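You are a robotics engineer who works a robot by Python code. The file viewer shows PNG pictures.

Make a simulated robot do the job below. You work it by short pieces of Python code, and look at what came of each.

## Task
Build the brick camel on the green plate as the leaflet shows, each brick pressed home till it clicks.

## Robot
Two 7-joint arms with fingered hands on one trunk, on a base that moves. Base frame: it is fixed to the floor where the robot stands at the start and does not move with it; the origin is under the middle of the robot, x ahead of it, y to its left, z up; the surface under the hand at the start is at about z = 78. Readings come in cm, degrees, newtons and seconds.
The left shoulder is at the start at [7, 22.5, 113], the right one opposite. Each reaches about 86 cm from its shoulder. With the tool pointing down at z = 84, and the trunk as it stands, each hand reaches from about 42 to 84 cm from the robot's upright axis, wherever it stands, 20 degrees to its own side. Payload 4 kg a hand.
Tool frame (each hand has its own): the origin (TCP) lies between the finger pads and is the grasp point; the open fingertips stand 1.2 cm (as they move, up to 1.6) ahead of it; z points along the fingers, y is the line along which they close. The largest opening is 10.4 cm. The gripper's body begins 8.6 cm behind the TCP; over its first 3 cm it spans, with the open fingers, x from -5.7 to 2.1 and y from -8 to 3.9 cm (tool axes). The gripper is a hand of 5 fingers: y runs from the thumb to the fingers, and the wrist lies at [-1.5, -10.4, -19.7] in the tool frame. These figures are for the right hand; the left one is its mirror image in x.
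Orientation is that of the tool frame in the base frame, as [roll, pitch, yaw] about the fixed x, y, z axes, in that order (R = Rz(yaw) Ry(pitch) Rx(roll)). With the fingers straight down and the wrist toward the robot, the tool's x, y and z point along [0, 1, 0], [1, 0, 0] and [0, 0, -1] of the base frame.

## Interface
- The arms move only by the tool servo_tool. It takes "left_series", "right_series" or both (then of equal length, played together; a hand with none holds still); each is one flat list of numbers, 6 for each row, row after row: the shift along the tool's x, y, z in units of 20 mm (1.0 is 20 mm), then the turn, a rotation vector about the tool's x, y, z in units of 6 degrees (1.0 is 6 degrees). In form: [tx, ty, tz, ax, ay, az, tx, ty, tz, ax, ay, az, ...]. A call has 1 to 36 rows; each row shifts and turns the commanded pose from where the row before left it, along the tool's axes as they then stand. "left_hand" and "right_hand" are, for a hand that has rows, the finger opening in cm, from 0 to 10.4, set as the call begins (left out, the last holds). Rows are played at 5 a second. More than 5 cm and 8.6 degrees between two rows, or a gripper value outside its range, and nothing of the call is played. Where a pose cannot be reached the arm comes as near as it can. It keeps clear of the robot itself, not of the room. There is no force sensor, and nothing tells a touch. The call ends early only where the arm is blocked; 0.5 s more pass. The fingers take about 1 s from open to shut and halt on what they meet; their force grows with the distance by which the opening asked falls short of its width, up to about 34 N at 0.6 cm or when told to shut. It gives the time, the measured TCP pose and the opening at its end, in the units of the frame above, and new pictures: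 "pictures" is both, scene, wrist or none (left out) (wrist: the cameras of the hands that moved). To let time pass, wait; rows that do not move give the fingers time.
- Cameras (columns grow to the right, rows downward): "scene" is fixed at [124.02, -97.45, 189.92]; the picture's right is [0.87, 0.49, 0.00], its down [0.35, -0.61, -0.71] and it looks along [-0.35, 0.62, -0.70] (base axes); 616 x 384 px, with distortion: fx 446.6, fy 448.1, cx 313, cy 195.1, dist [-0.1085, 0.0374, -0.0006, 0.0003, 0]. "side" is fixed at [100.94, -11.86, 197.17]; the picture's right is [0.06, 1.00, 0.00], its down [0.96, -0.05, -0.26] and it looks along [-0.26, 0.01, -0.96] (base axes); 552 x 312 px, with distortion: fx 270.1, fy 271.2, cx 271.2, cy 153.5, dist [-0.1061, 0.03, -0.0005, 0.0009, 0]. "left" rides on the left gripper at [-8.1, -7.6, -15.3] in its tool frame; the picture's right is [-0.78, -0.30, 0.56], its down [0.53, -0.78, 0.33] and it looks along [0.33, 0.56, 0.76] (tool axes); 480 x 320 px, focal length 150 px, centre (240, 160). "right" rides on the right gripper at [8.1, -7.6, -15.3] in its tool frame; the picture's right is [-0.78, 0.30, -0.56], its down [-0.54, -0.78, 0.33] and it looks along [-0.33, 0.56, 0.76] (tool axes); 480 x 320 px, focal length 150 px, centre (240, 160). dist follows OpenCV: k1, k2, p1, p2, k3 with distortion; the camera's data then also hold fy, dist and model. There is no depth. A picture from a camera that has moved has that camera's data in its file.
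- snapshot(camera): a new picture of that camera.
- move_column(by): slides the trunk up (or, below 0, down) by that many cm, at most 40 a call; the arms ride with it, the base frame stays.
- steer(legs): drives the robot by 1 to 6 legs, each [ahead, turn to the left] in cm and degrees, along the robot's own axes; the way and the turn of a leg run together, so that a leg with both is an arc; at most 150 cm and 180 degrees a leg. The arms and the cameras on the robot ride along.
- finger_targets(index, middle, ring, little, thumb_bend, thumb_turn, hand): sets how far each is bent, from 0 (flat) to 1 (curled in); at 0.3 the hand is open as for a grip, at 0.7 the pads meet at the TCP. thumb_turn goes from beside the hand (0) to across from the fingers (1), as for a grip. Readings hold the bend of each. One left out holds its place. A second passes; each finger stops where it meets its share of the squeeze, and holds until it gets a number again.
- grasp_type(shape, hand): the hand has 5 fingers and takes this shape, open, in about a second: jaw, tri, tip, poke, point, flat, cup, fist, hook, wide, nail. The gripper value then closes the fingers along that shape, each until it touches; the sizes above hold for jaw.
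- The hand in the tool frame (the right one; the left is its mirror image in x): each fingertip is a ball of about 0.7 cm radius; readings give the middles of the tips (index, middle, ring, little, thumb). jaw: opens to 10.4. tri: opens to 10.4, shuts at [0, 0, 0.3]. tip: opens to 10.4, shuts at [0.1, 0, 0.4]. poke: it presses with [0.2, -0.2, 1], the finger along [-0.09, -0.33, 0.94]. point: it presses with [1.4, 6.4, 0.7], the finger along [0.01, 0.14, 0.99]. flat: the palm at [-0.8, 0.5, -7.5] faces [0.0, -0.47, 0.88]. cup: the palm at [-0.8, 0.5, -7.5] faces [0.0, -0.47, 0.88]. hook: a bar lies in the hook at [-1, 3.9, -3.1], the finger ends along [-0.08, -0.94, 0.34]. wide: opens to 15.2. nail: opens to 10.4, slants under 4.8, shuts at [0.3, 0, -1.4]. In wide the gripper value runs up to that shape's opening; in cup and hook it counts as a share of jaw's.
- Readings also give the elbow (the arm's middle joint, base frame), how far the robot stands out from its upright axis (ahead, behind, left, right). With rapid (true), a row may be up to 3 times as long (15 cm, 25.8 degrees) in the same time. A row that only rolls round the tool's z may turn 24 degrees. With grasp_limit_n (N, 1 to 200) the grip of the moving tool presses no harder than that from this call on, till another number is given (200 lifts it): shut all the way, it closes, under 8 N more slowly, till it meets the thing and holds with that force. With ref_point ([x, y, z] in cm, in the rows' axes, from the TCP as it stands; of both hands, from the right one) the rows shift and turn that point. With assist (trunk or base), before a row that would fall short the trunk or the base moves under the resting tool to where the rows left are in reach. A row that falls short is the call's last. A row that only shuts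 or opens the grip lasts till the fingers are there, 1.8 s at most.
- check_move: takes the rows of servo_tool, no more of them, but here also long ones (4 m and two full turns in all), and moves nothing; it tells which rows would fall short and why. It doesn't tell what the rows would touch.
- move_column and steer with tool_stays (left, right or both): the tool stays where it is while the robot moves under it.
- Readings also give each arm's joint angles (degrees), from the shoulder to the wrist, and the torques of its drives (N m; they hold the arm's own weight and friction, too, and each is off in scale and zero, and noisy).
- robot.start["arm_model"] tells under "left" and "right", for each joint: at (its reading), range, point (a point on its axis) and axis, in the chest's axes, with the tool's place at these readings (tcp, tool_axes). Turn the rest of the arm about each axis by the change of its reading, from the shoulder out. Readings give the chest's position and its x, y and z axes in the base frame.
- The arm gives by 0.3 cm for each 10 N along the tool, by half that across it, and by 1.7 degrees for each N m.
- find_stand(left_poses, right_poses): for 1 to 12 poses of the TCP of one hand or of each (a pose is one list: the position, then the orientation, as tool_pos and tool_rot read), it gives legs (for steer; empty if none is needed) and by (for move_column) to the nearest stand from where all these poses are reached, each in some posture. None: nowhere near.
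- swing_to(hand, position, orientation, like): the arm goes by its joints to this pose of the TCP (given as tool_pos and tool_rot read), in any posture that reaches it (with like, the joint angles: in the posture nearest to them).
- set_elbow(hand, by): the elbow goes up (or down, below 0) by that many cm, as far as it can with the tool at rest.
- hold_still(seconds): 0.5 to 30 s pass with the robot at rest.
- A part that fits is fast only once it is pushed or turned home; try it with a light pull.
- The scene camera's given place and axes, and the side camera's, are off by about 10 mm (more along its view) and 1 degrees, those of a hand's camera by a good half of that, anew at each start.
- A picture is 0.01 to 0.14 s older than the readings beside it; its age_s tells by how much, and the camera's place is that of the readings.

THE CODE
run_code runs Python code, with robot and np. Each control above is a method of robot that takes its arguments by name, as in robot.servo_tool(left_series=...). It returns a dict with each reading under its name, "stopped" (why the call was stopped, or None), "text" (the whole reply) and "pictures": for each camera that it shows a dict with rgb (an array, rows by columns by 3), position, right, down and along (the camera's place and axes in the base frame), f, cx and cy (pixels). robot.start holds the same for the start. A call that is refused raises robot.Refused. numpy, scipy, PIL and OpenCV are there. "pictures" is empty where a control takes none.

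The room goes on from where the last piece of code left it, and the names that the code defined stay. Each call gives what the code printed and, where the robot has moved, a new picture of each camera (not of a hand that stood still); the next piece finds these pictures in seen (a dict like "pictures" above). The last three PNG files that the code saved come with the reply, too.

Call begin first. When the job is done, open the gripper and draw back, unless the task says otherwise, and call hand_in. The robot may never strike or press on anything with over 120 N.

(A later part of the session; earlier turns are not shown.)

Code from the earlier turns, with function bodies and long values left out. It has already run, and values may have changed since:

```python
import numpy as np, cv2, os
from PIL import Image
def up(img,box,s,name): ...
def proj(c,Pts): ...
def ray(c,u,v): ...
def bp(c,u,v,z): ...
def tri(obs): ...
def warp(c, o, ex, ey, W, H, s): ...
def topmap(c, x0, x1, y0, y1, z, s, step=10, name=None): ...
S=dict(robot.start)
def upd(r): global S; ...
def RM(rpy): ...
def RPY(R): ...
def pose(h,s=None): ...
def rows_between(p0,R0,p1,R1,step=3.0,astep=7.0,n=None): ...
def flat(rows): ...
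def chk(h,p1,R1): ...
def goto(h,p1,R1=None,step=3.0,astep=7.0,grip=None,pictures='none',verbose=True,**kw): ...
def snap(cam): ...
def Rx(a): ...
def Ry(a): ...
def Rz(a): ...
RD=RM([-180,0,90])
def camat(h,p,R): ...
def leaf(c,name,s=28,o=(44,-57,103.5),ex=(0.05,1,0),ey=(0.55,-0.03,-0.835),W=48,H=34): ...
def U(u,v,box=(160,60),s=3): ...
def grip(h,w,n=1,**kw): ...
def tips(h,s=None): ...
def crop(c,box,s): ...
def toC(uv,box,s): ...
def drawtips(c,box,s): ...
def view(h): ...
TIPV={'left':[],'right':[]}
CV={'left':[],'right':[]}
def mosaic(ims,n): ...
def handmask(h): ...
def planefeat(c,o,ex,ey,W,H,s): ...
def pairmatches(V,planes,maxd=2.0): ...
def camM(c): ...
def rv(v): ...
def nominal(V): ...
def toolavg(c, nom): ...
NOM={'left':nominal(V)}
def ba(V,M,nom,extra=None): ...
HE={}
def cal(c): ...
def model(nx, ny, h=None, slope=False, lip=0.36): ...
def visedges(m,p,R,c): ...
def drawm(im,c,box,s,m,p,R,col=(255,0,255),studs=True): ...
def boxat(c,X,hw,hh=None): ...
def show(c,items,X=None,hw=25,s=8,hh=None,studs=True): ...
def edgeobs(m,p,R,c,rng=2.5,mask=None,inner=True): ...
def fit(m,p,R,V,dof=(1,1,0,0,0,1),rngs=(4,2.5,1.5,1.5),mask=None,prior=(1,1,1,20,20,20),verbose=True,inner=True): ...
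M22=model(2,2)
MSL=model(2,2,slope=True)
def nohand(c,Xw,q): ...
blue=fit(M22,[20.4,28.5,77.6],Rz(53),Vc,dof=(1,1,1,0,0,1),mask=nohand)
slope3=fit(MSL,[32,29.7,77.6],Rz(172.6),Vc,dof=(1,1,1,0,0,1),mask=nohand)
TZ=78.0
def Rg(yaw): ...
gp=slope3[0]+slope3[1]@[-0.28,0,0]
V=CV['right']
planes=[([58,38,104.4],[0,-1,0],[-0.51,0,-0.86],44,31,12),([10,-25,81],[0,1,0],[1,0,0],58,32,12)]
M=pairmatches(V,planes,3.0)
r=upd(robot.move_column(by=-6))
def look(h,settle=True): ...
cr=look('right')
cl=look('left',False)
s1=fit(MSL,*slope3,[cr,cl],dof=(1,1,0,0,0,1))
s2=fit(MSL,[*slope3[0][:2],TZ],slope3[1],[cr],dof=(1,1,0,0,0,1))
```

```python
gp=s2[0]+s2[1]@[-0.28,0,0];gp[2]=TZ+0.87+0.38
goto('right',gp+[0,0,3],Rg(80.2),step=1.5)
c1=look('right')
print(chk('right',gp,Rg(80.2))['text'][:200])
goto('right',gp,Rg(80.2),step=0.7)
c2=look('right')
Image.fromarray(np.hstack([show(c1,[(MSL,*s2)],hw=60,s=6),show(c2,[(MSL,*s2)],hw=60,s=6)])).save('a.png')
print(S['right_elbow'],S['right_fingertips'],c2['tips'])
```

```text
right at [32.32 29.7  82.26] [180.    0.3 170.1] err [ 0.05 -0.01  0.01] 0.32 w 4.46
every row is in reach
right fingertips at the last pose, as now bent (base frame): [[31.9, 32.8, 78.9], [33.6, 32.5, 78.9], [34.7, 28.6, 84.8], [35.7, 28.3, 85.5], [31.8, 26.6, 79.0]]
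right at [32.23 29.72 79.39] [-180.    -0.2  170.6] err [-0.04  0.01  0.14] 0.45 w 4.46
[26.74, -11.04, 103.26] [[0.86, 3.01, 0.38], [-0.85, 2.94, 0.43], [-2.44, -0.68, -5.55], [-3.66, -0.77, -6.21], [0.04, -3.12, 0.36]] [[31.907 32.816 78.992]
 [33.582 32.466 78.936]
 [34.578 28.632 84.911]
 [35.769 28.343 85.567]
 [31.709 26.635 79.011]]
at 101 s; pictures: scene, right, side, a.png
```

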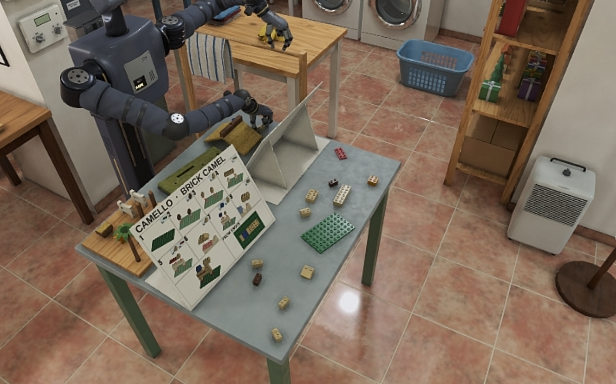

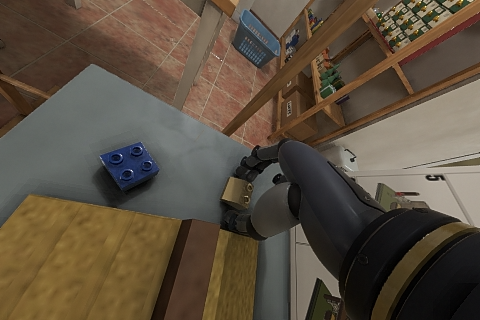

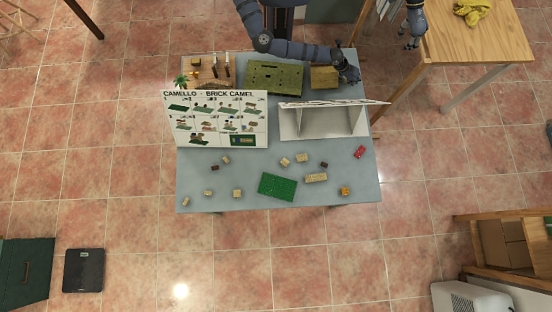

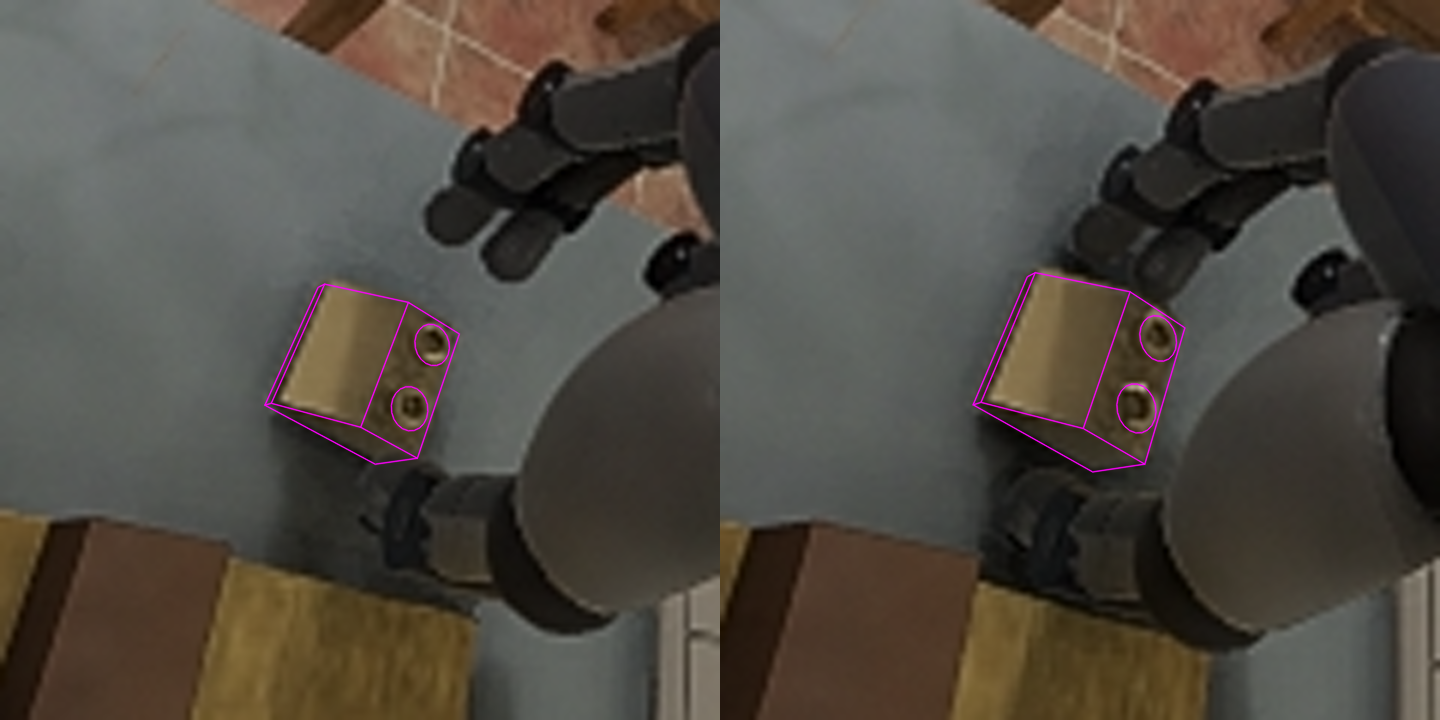

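```python
def rel(h,d=(0,0,0),rot=(0,0,0),step=0.5,astep=3.0,grip=None,wait=0,**kw):
    # shift d and turn rot (rotation vector, degrees), both in base axes
    p0,R0=pose(h);rows=rows_between(p0,R0,p0+np.array(d,float),rv(np.array(rot,float))@R0,step,astep)+[[0]*6]*wait
    while rows:
        part,rows=rows[:36],rows[36:];a={h+'_series':flat(part)}
        if grip is not None: a[h+'_hand']=grip
        r=upd(robot.servo_tool(**a,**kw))
        if r['stopped']: break
    return r
r=grip('right',0,6,grasp_limit_n=12);print(r['right_gripper_width'],r['right_fingertips'])
c1=look('right')
rel('right',[0,0,4],step=0.8)
c2=look('right');print(S['right_gripper_width'],S['right_fingertips'])
def intool(c,p,R):
    pt,Rt=c['tool'];return Rt.T@(p-pt),Rt.T@R
def inworld(c,p,R):
    pt,Rt=c['tool'];return pt+Rt@p,Rt@R
h1=intool(c1,*s2)
Image.fromarray(np.hstack([show(c1,[(MSL,*s2)],hw=40,s=8),show(c2,[(MSL,*inworld(c2,*h1))],hw=40,s=8)])).save('a.png')
```

```text
2.61 [[0.91, 1.82, 0.39], [-0.73, 1.98, 0.4], [-2.45, -0.69, -6.26], [-3.62, -0.7, -6.93], [0.0, -2.31, 0.31]]
2.61 [[0.91, 1.82, 0.39], [-0.88, 1.92, 0.36], [-2.47, -0.47, -6.49], [-3.7, -0.65, -7.02], [0.0, -2.31, 0.31]]
at 105 s; pictures: scene, right, side, a.png
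```

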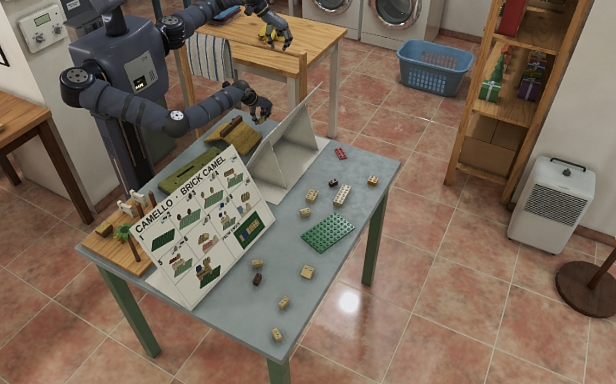

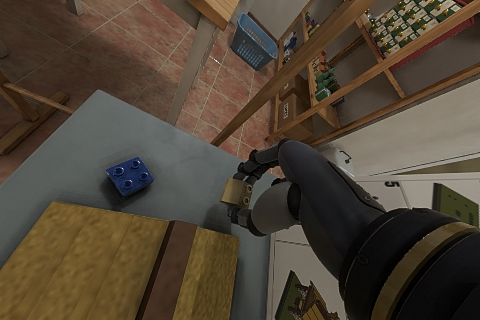

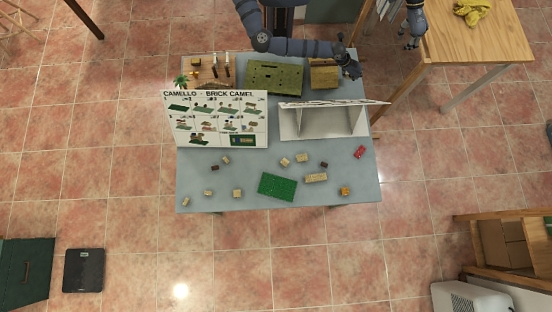

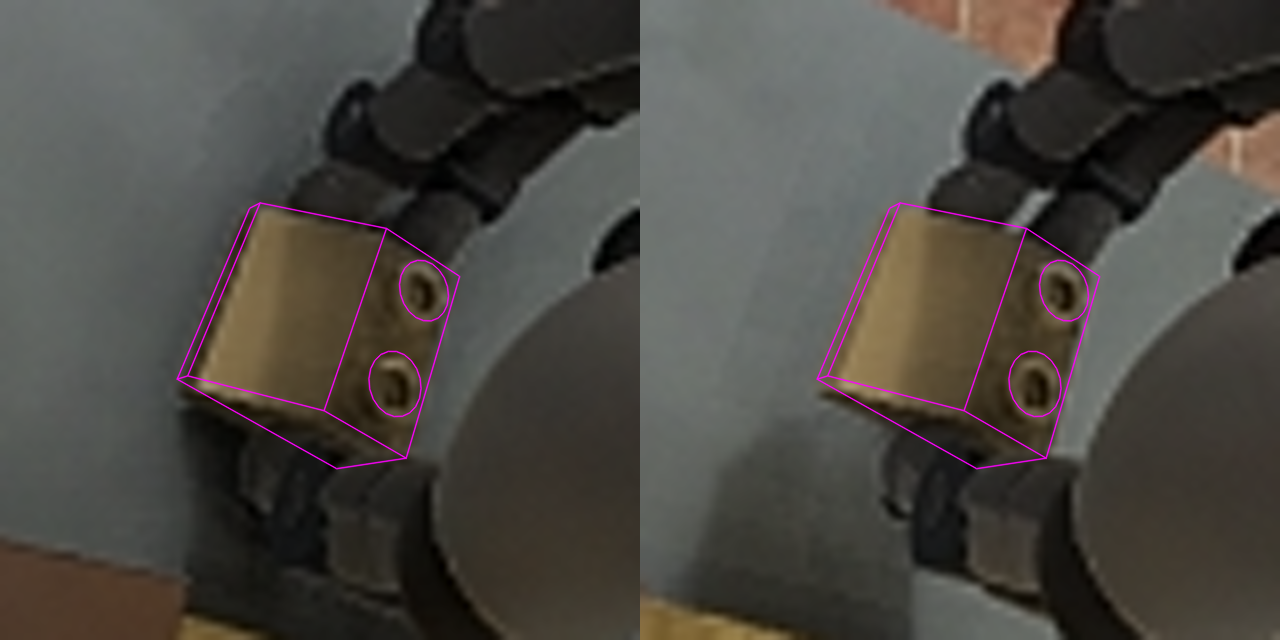

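```python
rel('right',[0,0,10],step=2)
goto('right',[34,10,106],Rg(60),step=2.5)
r=upd(robot.move_column(by=6))
goto('right',[40,-18,116],Rg(15),step=2.5)
goto('left',[38,30,116],Rg(10),step=2.5)
print(S['left_elbow'],S['right_elbow'],S['stands out'],S['right_gripper_width'])
r=upd(robot.steer(legs=[[0,38],[-21,0],[0,-38]]));print(r['robot x, y, heading'],r['left_elbow'],r['right_elbow'],r['left_tool_pos'],r['right_tool_pos'],r['right_gripper_width'])
```

```text
right at [ 33.97   9.9  105.94] [-179.8   -0.3  150.2] err [-0.03 -0.1  -0.06] 0.41 w 2.61
right at [ 39.72 -18.08 115.93] [179.7   0.  104.7] err [-0.28 -0.08 -0.07] 0.42 w 2.64
left at [ 37.94  29.78 116.04] [180.   -0.1 100.1] err [-0.06 -0.22  0.04] 0.14 w 3.09
[11.54, 52.84, 122.84] [17.96, -49.41, 126.67] [54.0, 27.0, 60.4, 56.3] 2.64
[-25.0, -12.68, -0.1] [-4.66, 40.12, 122.96] [1.02, -62.51, 126.38] [21.62, 16.78, 115.95] [22.95, -31.13, 115.94] 2.61
at 121 s; pictures: scene, right, left, side
```

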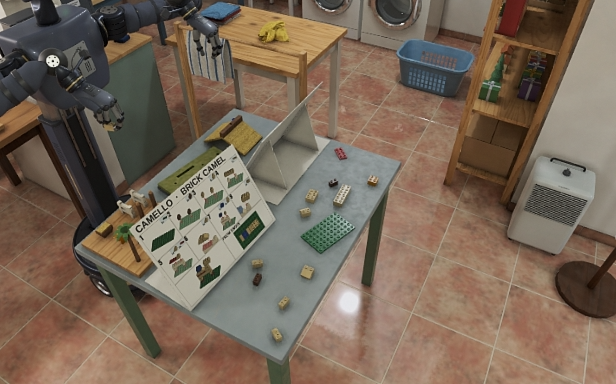

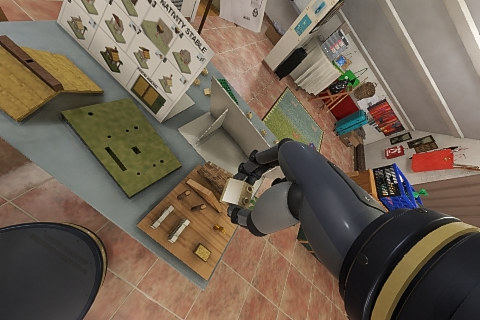

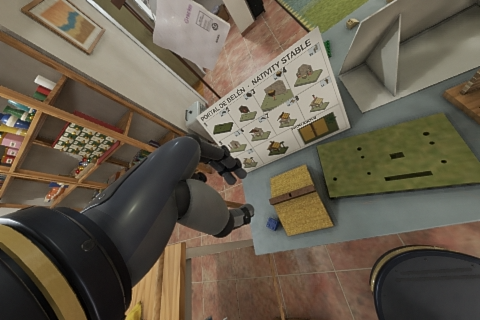

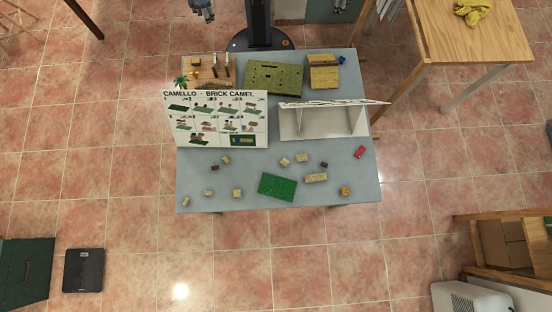

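```python
gp=blue[0].copy();gp[2]=TZ+1.05+0.38
print(chk('left',gp,Rg(53))['text'][:200])
goto('left',gp+[0,0,18],Rg(53),grip=4.5);print(S['left_elbow'])
goto('left',gp+[0,0,9],Rg(53),step=2);print(S['left_elbow'])
c=look('left')
b2=fit(M22,[*blue[0][:2],TZ],blue[1],[c])
Image.fromarray(show(c,[(M22,*b2)],hw=60,s=6)).save('a.png')
```

```text
every row is in reach
left fingertips at the last pose, as now bent (base frame): [[22.4, 29.8, 79.1], [21.0, 30.9, 79.1], [17.9, 29.4, 85.0], [16.9, 30.1, 85.7], [18.9, 26.6, 79.2]]
left at [20.24 28.37 97.33] [180.    0.  142.8] err [-0.2  -0.17 -0.1 ] 0.2 w 4.45
[-10.25, 41.5, 119.74]
left at [20.47 28.57 88.59] [180.   -0.1 143.1] err [0.03 0.03 0.16] 0.14 w 4.45
[-9.23, 40.91, 117.3]
fit [20.473 28.503 78.   ] [ 0.   0.  53.2] n 59 med 0.16 sd [0.016 0.018 0.92 ]
at 125 s; pictures: scene, left, side, a.png
```

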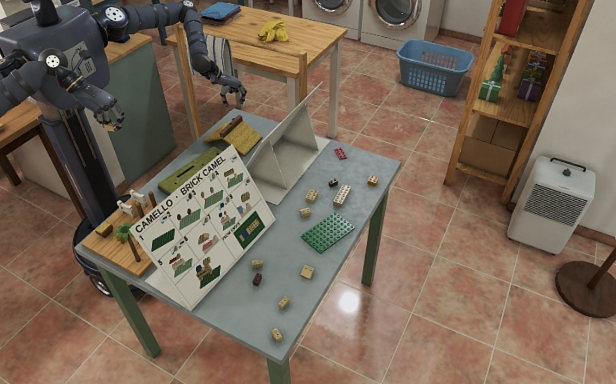

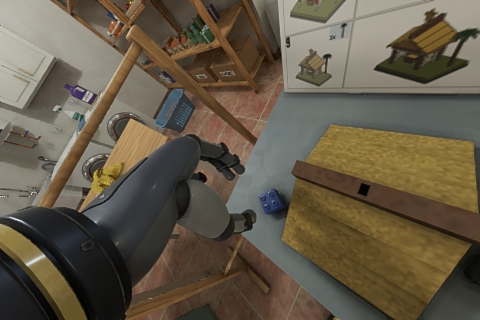

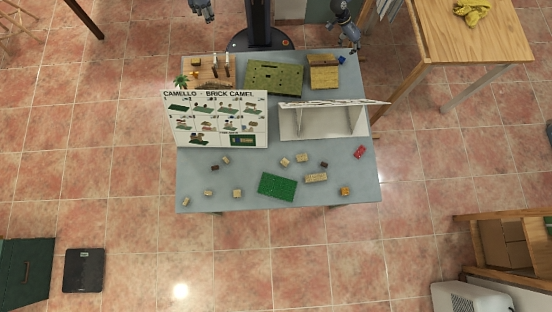

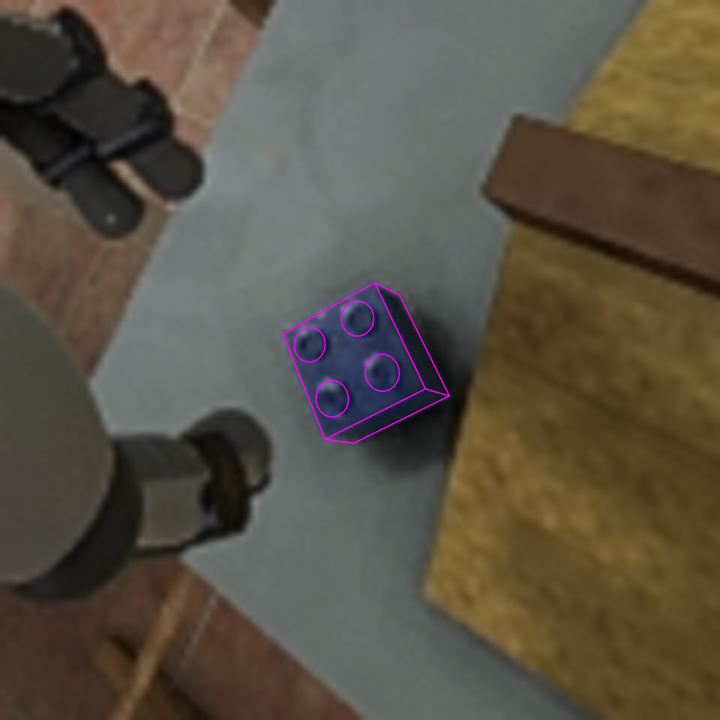

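```python
gp=b2[0]+0.2*np.array([0.6,0.8,0]);gp[2]=TZ+1.05+0.38
goto('left',gp+[0,0,3],Rg(53),step=1.5);print(S['left_elbow'])
goto('left',gp,Rg(53),step=0.7)
c0=look('left');print(c0['tips'][[0,1,4]])
r=grip('left',0,6,grasp_limit_n=12);print(r['left_gripper_width'],r['left_fingertips'])
c1=look('left')
rel('left',[0,0,4],step=0.8)
c2=look('left');print(S['left_gripper_width'],S['left_fingertips'])
h2=intool(c1,*b2)
Image.fromarray(np.hstack([show(c0,[(M22,*b2)],hw=40,s=6),show(c1,[(M22,*b2)],hw=40,s=6),show(c2,[(M22,*inworld(c2,*h2))],hw=40,s=6)])).save('a.png')
```

```text
left at [20.49 28.77 82.48] [180.   -0.1 143.2] err [-0.1   0.11  0.05] 0.22 w 4.45
[-8.2, 40.14, 114.53]
left at [20.71 28.68 79.43] [180.    0.  143.1] err [0.12 0.02 0.  ] 0.1 w 4.45
[[23.164 30.617 78.901]
 [21.689 31.633 78.972]
 [18.863 26.254 79.046]]
2.47 [[-0.9, 1.81, 0.43], [0.88, 1.91, 0.41], [2.5, -0.61, -6.5], [3.64, -0.64, -7.0], [-0.07, -2.28, 0.33]]
2.47 [[-0.9, 1.81, 0.43], [0.88, 1.91, 0.41], [2.53, -0.44, -6.61], [3.64, -0.64, -7.0], [-0.07, -2.28, 0.33]]
at 133 s; pictures: scene, left, side, a.png
```

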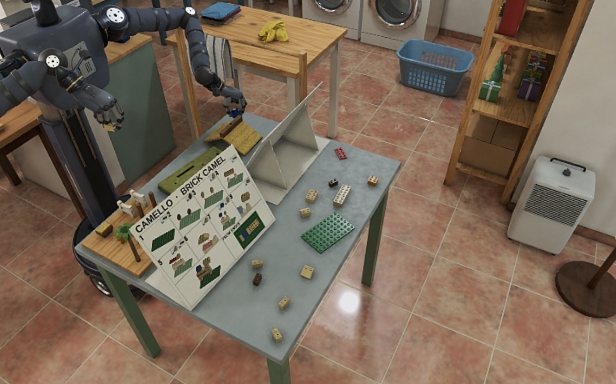

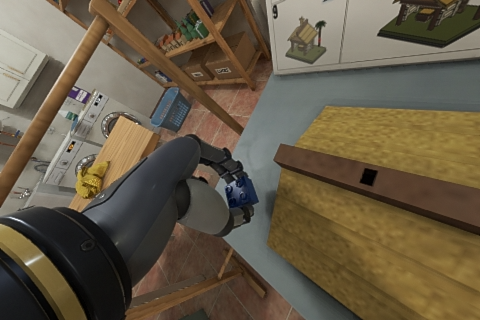

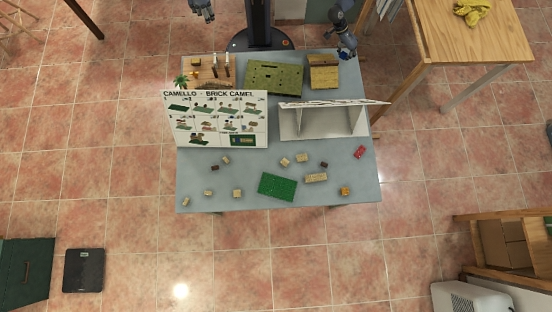

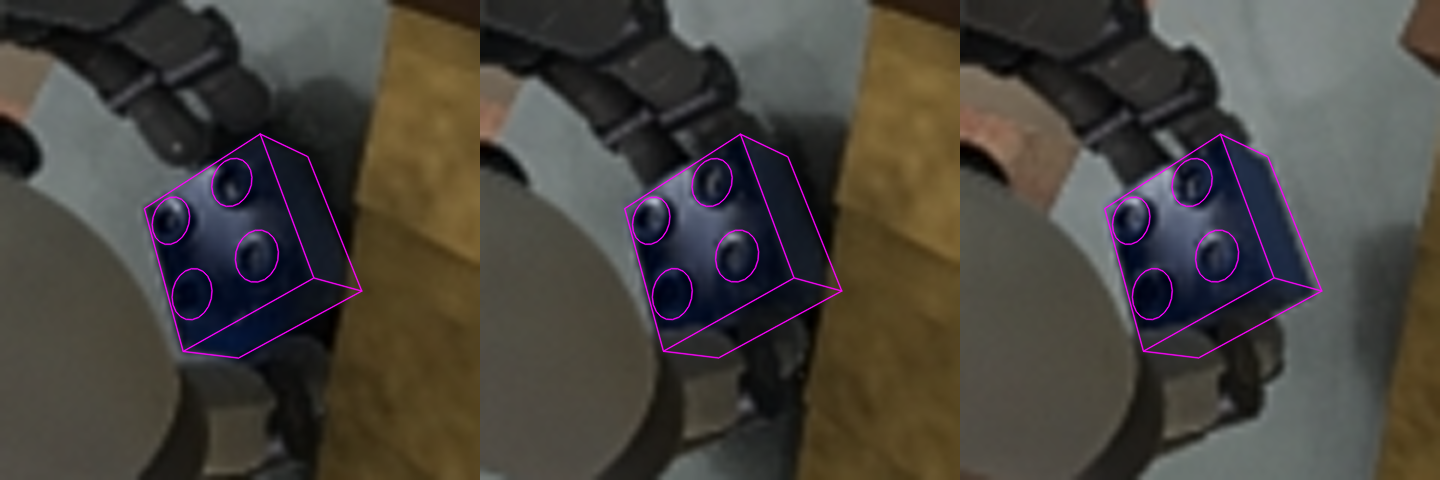

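```python
rel('left',[0,0,12],step=2)
goto('left',[30,2,114],Rg(-10),step=2.5)
goto('right',[30,-27,114],Rg(10),step=2.5)
r=upd(robot.move_column(by=4))
print(S['left_elbow'],S['right_elbow'],S['stands out'])
r=upd(robot.steer(legs=[[0,-90]]));print(r['robot x, y, heading'],r['left_elbow'],r['right_elbow'],r['left_gripper_width'],r['right_gripper_width'])
```

```text
left at [ 30.03   1.98 114.09] [179.8   0.3  80.2] err [ 0.03 -0.02  0.09] 0.41 w 2.47
right at [ 29.79 -27.09 114.07] [179.8  -0.1 100.3] err [-0.21 -0.09  0.07] 0.37 w 2.56
[7.54, 31.33, 125.23] [6.69, -57.49, 130.1] [60.8, 27.0, 51.5, 51.3]
[-24.8, -12.76, -90.5] [18.99, -45.28, 125.46] [-69.33, -44.38, 129.98] 2.44 2.61
at 145 s; pictures: scene, right, left, side
```

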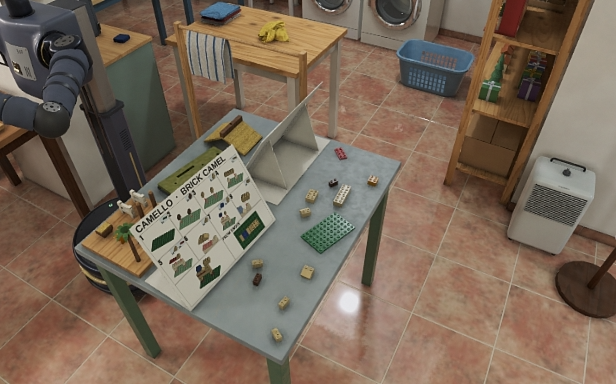

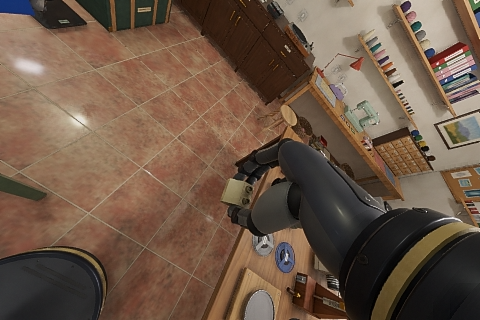

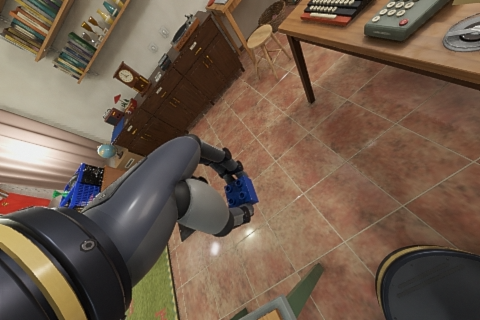

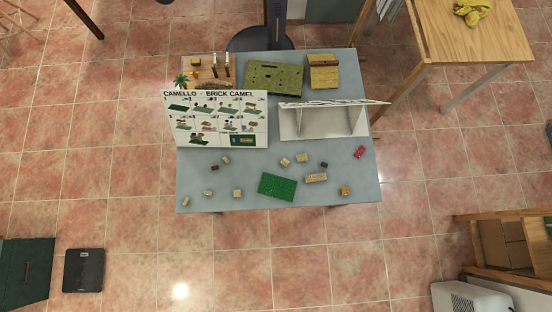

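```python
r=upd(robot.steer(legs=[[85,0],[0,90.5]]));print(r['robot x, y, heading'],r['left_gripper_width'],r['right_gripper_width'])
r=upd(robot.steer(legs=[[100,0]]));print(r['robot x, y, heading'],r['left_gripper_width'],r['right_gripper_width'])
c1=look('right');c2=look('left',False)
topmap(c1,60,260,-200,60,0,3,20,'a.png');topmap(c2,60,260,-200,60,0,3,20,'b.png')
```

```text
[-25.44, -98.62, 0.1] 2.44 2.59
[74.09, -98.2, -0.0] 2.43 2.55
at 159 s; pictures: scene, right, left, side, a.png, b.png
```

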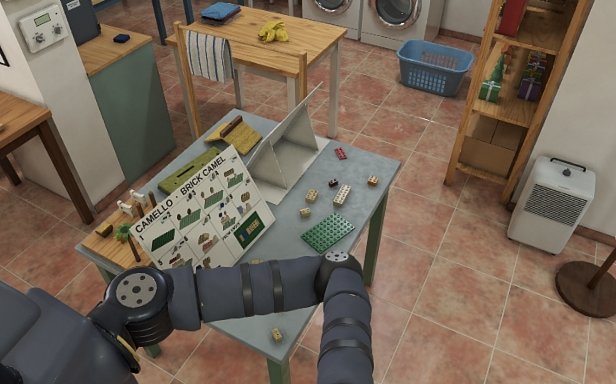

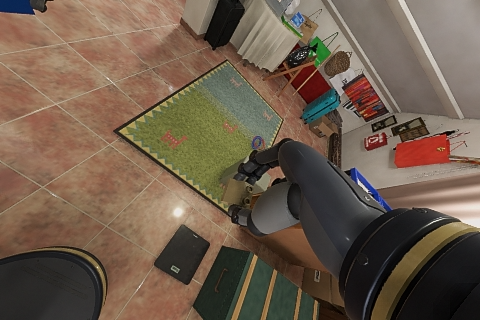

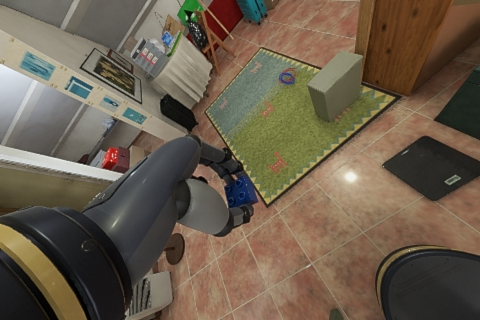

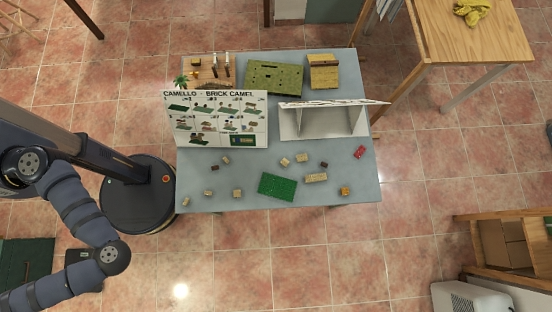

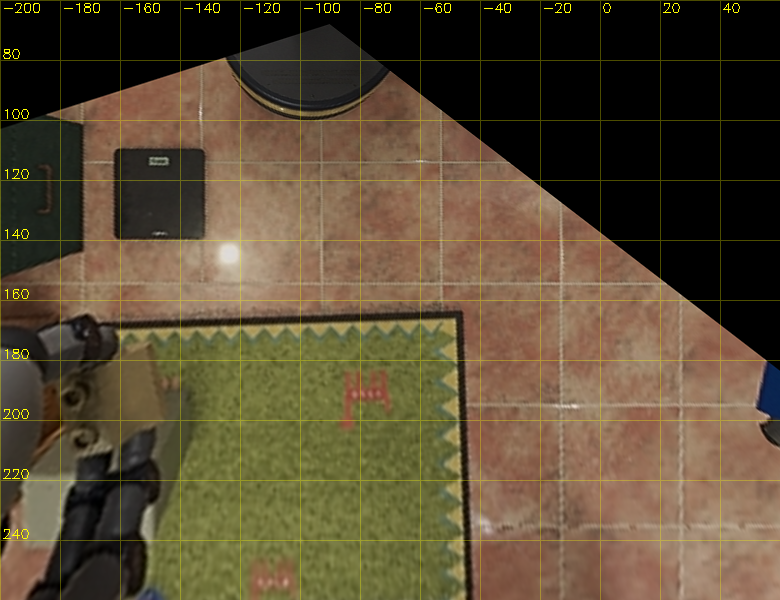

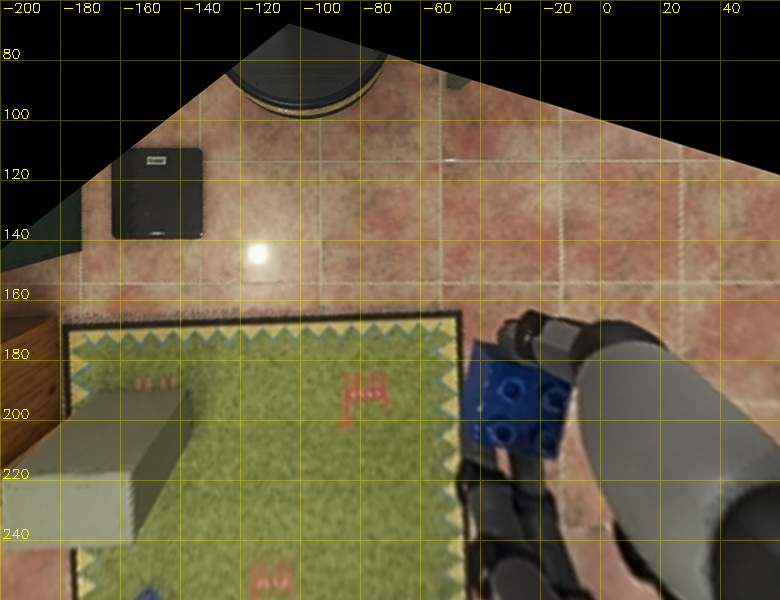

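```python
r=upd(robot.steer(legs=[[57,0],[0,87]]));print(r['robot x, y, heading'],r['left_gripper_width'],r['right_gripper_width'])
x,y,hd=r['robot x, y, heading']
r=upd(robot.steer(legs=[[90,0],[0,180-hd]]));print(r['text'])
```

```text
[131.17, -97.85, 87.1] 2.43 2.51
t: 175.1
left_tool_pos: [81.57, -23.18, 118.02]
left_tool_rot: [180.0, 0.0, -99.0]
left_gripper_width: 2.38
left_shape: tri
left_bend: [0.62, 0.62, 1.0, 1.0, 0.59, 1.0]
left_fingertips: [[-0.85, 1.63, 0.44], [0.85, 1.79, 0.39], [2.52, -0.37, -6.53], [3.64, -0.64, -7.0], [-0.02, -2.22, 0.31]]
left_joint angles: [83.6, 43.5, -62.0, 111.7, 63.7, -91.6, 51.4]
left_joint torques: [13.0, 0.35, 4.7, -0.11, -0.68, 0.31, 0.04]
left_elbow: [104.75, -51.85, 125.36]
right_tool_pos: [80.99, 5.74, 118.17]
right_tool_rot: [179.8, 0.0, -79.3]
right_gripper_width: 2.57
right_shape: tri
right_bend: [0.63, 0.62, 1.0, 1.0, 0.59, 1.0]
right_fingertips: [[0.87, 1.73, 0.24], [-0.88, 1.76, 0.3], [-2.52, -0.47, -6.49], [-3.7, -0.65, -7.02], [0.05, -2.21, 0.35]]
right_joint angles: [96.1, 44.6, -77.7, 111.2, 69.0, -83.2, 56.3]
right_joint torques: [19.32, -2.2, 8.92, -2.04, -0.46, 0.08, 0.2]
right_elbow: [103.55, 36.15, 130.14]
trunk travel left (down, up): [-76.6, 17.4]
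robot x, y, heading: [136.1, -7.41, -179.3]
stands out: [60.6, 27.0, 51.4, 51.3]
chest position: [135.99, -7.47, 127.05]
chest axes: [[-0.9999, -0.0139, -0.0002], [0.0139, -0.9999, 0.0003], [-0.0002, 0.0003, 1.0]]
at 175 s; pictures: scene, right, left, side
```

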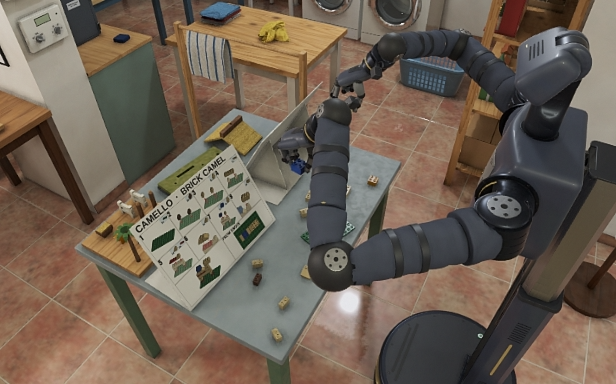

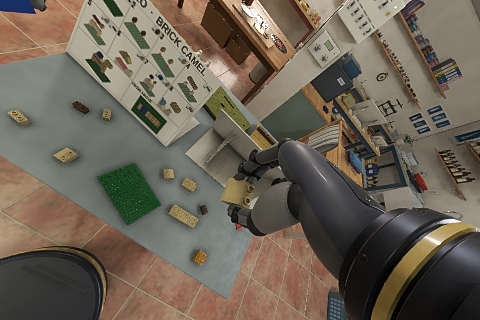

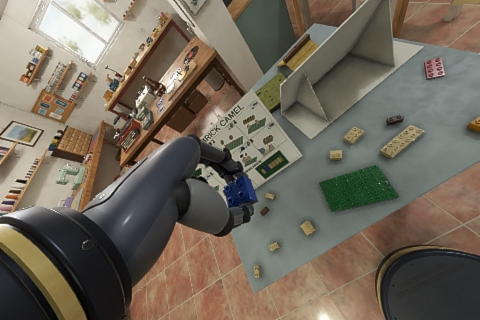

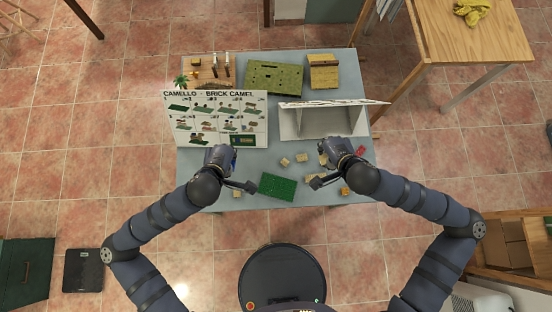

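```python
r=upd(robot.move_column(by=-12))
goto('left',[78,-26,92],Rg(170),step=2.5)
goto('right',[78,22,92],Rg(190),step=2.5)
cl=look('left');cr=look('right',False)
a=topmap(cl,60,96,-56,10,TZ+1,18,5);b=topmap(cr,60,96,-26,40,TZ+1,18,5)
Image.fromarray(a).save('a.png');Image.fromarray(b).save('b.png')
hs=fit(MSL,*inworld(cr,*h1),[cr],dof=(1,1,1,1,1,1),prior=(.3,.3,.3,8,8,8));hb=fit(M22,*inworld(cl,*h2),[cl],dof=(1,1,1,1,1,1),prior=(.3,.3,.3,8,8,8))
print(intool(cr,*hs)[0],h1[0],intool(cl,*hb)[0],h2[0])
Image.fromarray(np.hstack([show(cr,[(MSL,*hs)],hw=35,s=8),show(cl,[(M22,*hb)],hw=35,s=8)])).save('c.png')
```

```text
left at [ 78.06 -25.91  91.95] [-179.8    0.2 -100.1] err [ 0.06  0.09 -0.05] 0.3 w 2.38
right at [78.05 21.91 92.24] [179.9   0.  -80.1] err [ 0.05 -0.09  0.24] 0.14 w 2.57
fit [78.102 21.786 90.829] [ -0.6  -0.7 -77.6] n 76 med 0.13 sd [0.046 0.036 0.087 1.351 0.996 0.767]
fit [ 77.88  -26.276  90.381] [  2.   -1.9 166.5] n 67 med 0.1 sd [0.043 0.031 0.074 0.757 0.893 0.73 ]
[0.138 0.029 1.385] [0.275 0.021 1.365] [0.325 0.019 1.586] [ 0.059 -0.294  1.4  ]
at 182 s; pictures: scene, right, left, side, a.png, b.png, c.png
```

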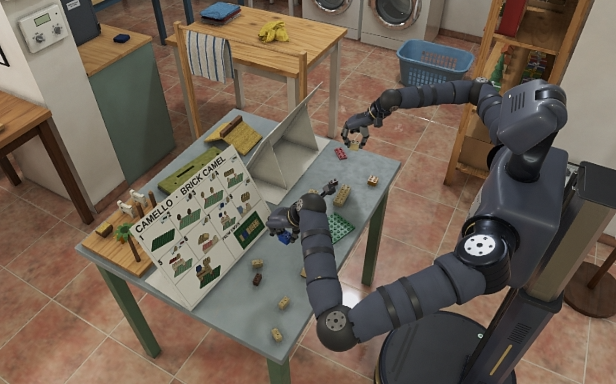

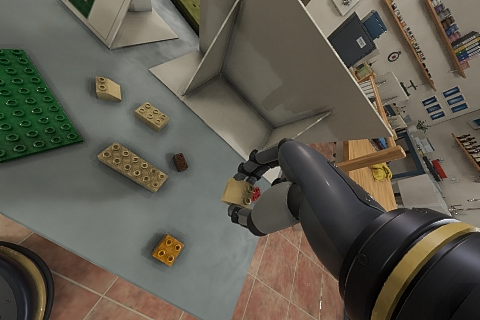

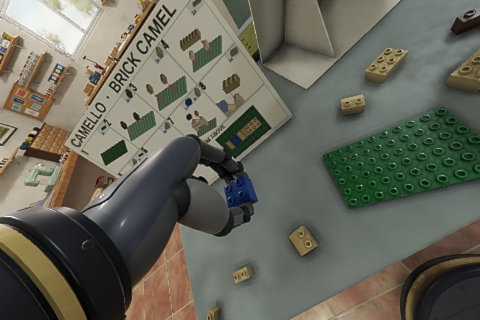

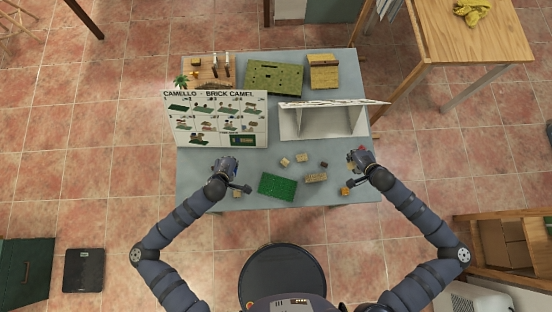

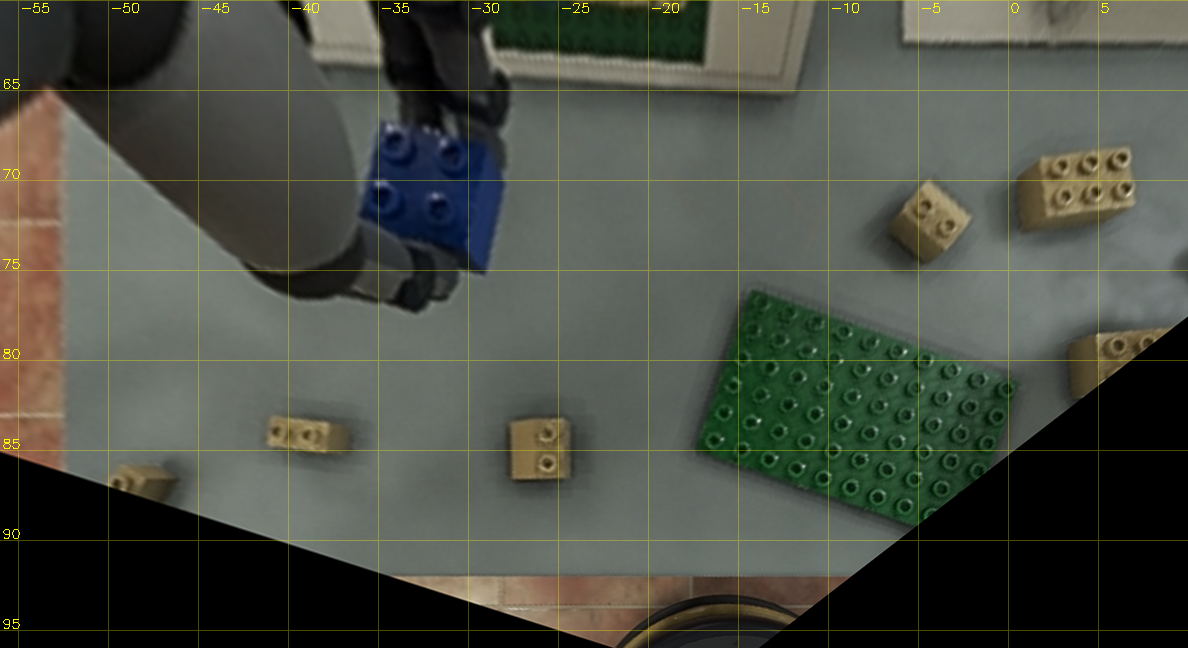

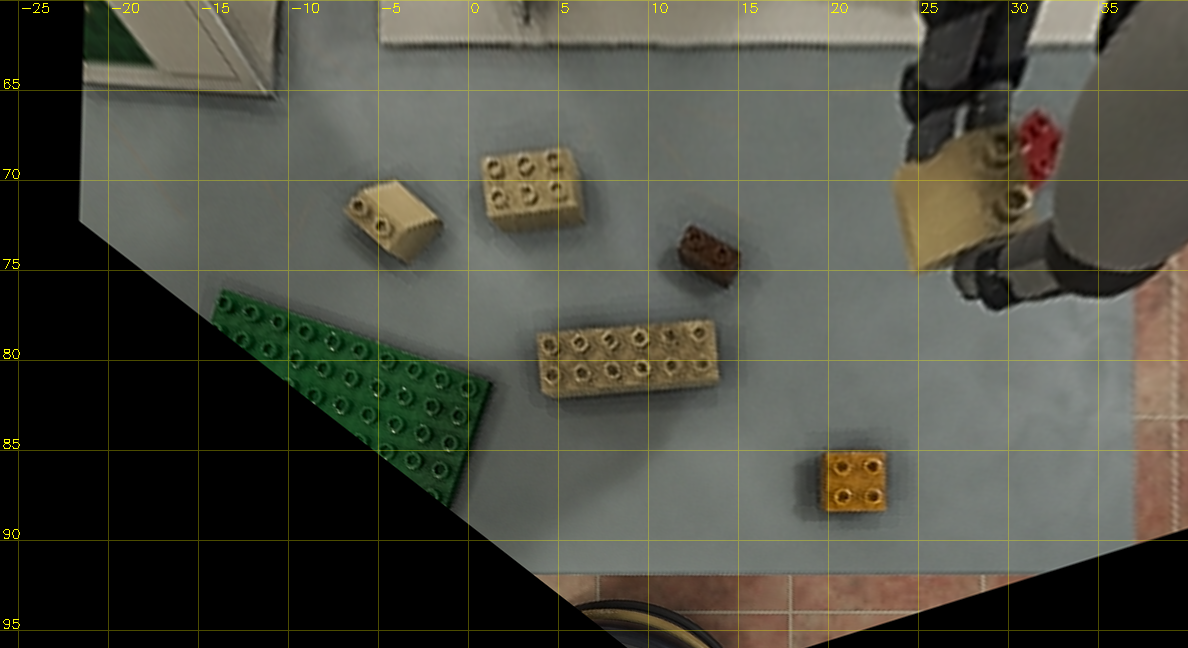

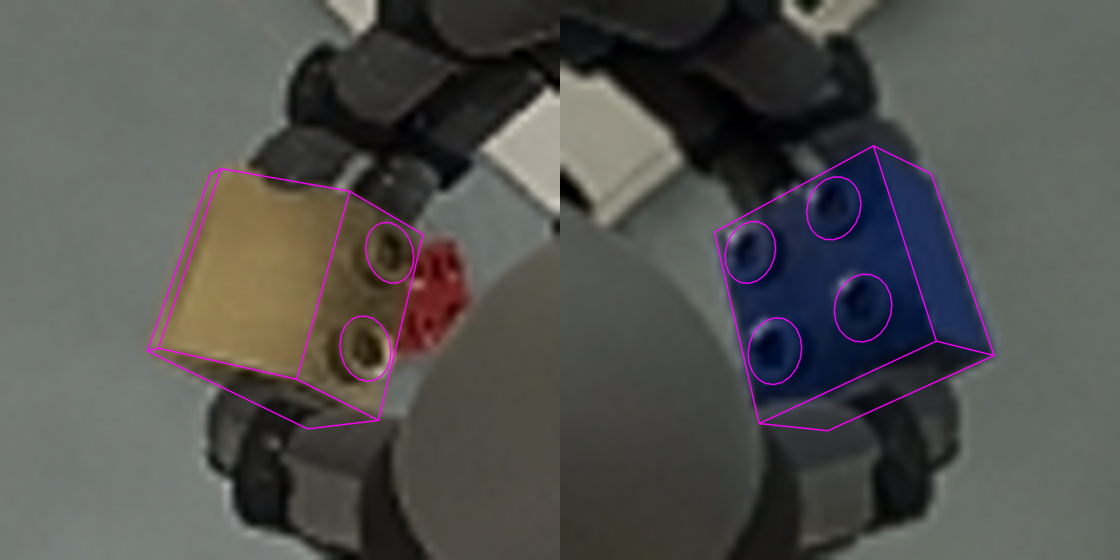

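```python
goto('right',[78.5,26,83],Rg(180),step=2)
goto('right',[78.5,26,TZ+1.33],Rg(180),step=0.6)
grip('right',4.4,5);rel('right',[0,0,12],step=1.5)
goto('left',[75,-23,83],Rg(180),step=2)
goto('left',[75,-23,TZ+1.47],Rg(180),step=0.6)
grip('left',4.4,5);rel('left',[0,0,12],step=1.5)
cl=look('left');cr=look('right',False)
B={}
B['slopeC']=(MSL,)+fit(MSL,[78.5,25.8,TZ],Rz(272),[cr])
B['blue']=(M22,)+fit(M22,[75,-23.2,TZ],Rz(177),[cl])
Image.fromarray(np.hstack([show(cr,[B['slopeC']],hw=35,s=8),show(cl,[B['blue']],hw=35,s=8)])).save('c.png')
```

```text
right at [78.36 26.12 82.88] [-179.9    0.   -89.7] err [-0.14  0.12 -0.12] 0.32 w 2.57
right at [78.68 25.82 79.34] [-179.9   -0.1  -90. ] err [ 0.18 -0.18  0.01] 0.14 w 2.43
left at [ 74.73 -23.13  82.98] [179.6   0.  -90. ] err [-0.27 -0.13 -0.02] 0.4 w 2.33
left at [ 75.12 -22.9   79.36] [-179.9    0.3  -90. ] err [ 0.12  0.1  -0.11] 0.32 w 2.33
fit [78.735 25.543 78.   ] [  0.    0.  -90.1] n 52 med 0.27 sd [0.019 0.02  0.967]
fit [ 75.211 -23.155  78.   ] [  0.    0.  178.3] n 52 med 0.11 sd [0.019 0.02  1.057]
at 198 s; pictures: scene, right, left, side, c.png
```

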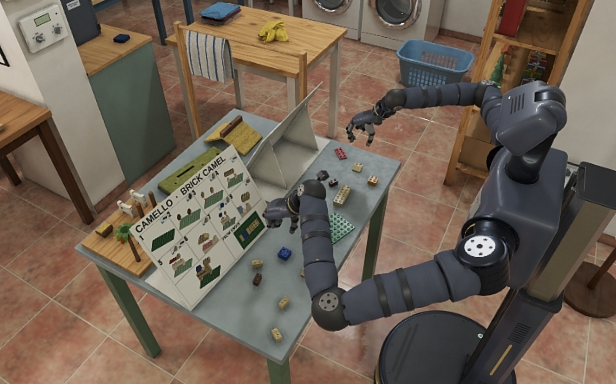

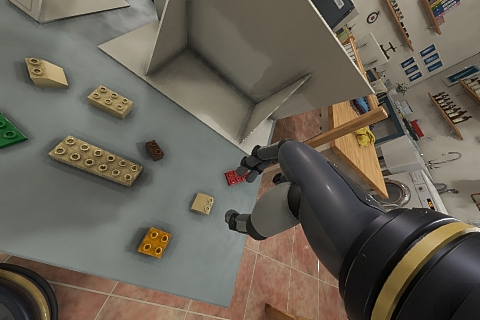

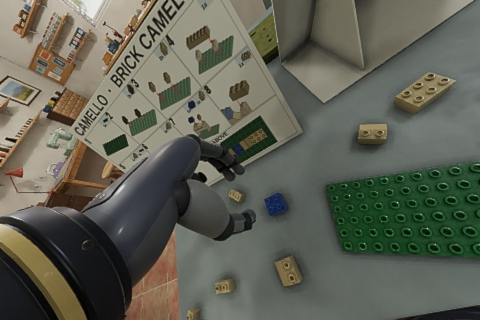

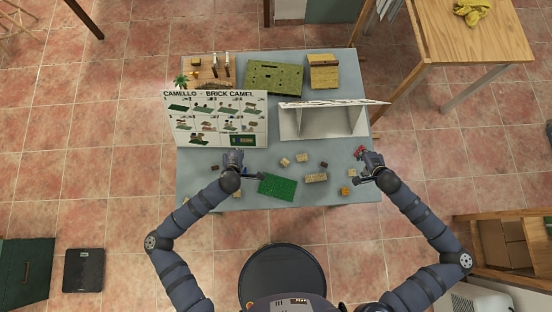

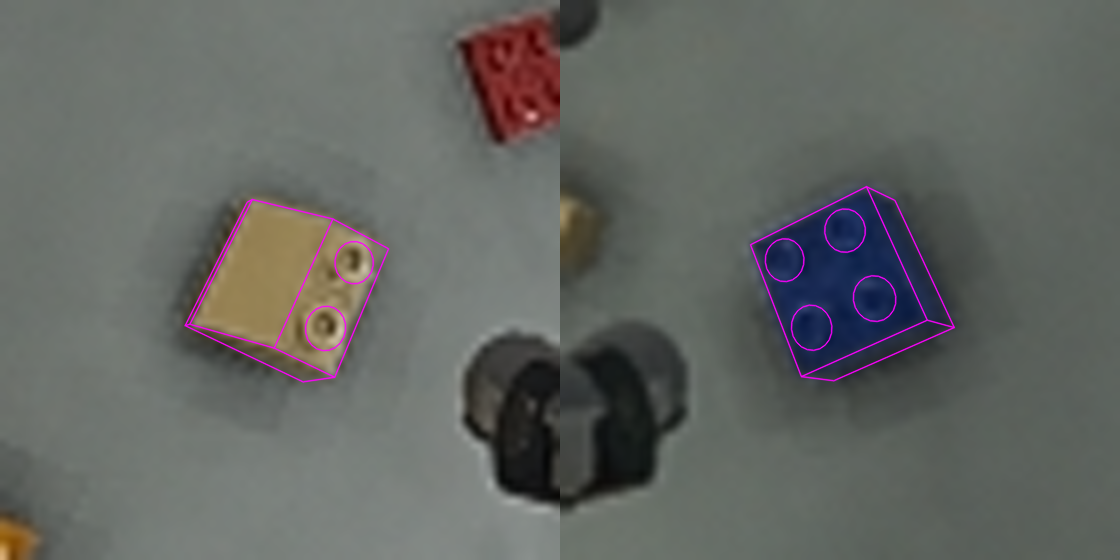

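```python
LV2=[]
for p,R in [([70,-37,92],Rz(215)@Ry(-25)@RD),([68,-52,96],Rz(215)@Ry(-25)@RD)]:
    t=chk('left',p,R)['text'];print(t[:300])
    if t.startswith('every'):
        goto('left',p,R,step=2.5);c=look('left');LV2.append(c);print(c['position'],S['left_elbow'])
for i,c in enumerate(LV2): leaf(c,'ab'[i]+'.png',s=30,o=(46,-57,105),ex=(0.05,1,0),ey=(0.55,-0.03,-0.835))
```

```text
every row is in reach
left fingertips at the last pose, as now bent (base frame): [[67.2, -37.9, 92.9], [68.2, -39.3, 92.9], [73.9, -37.2, 96.8], [74.8, -38.0, 97.3], [72.2, -35.5, 90.5]]
left at [ 70.01 -36.86  92.1 ] [154.9  -0.3 -54.9] err [0.01 0.14 0.1 ] 0.33 w 4.4
[ 75.956 -22.658 102.663] [105.74, -51.13, 104.28]
every row is in reach
left fingertips at the last pose, as now bent (base frame): [[65.2, -53.1, 96.7], [66.2, -54.5, 96.7], [71.9, -52.4, 100.6], [72.9, -53.2, 101.1], [70.2, -50.7, 94.3]]
left at [ 67.89 -52.04  95.83] [155.1   0.1 -55.2] err [-0.11 -0.04 -0.17] 0.25 w 4.4
[ 73.903 -37.876 106.53 ] [111.15, -56.56, 108.07]
at 202 s; pictures: scene, left, side, a.png, b.png
```

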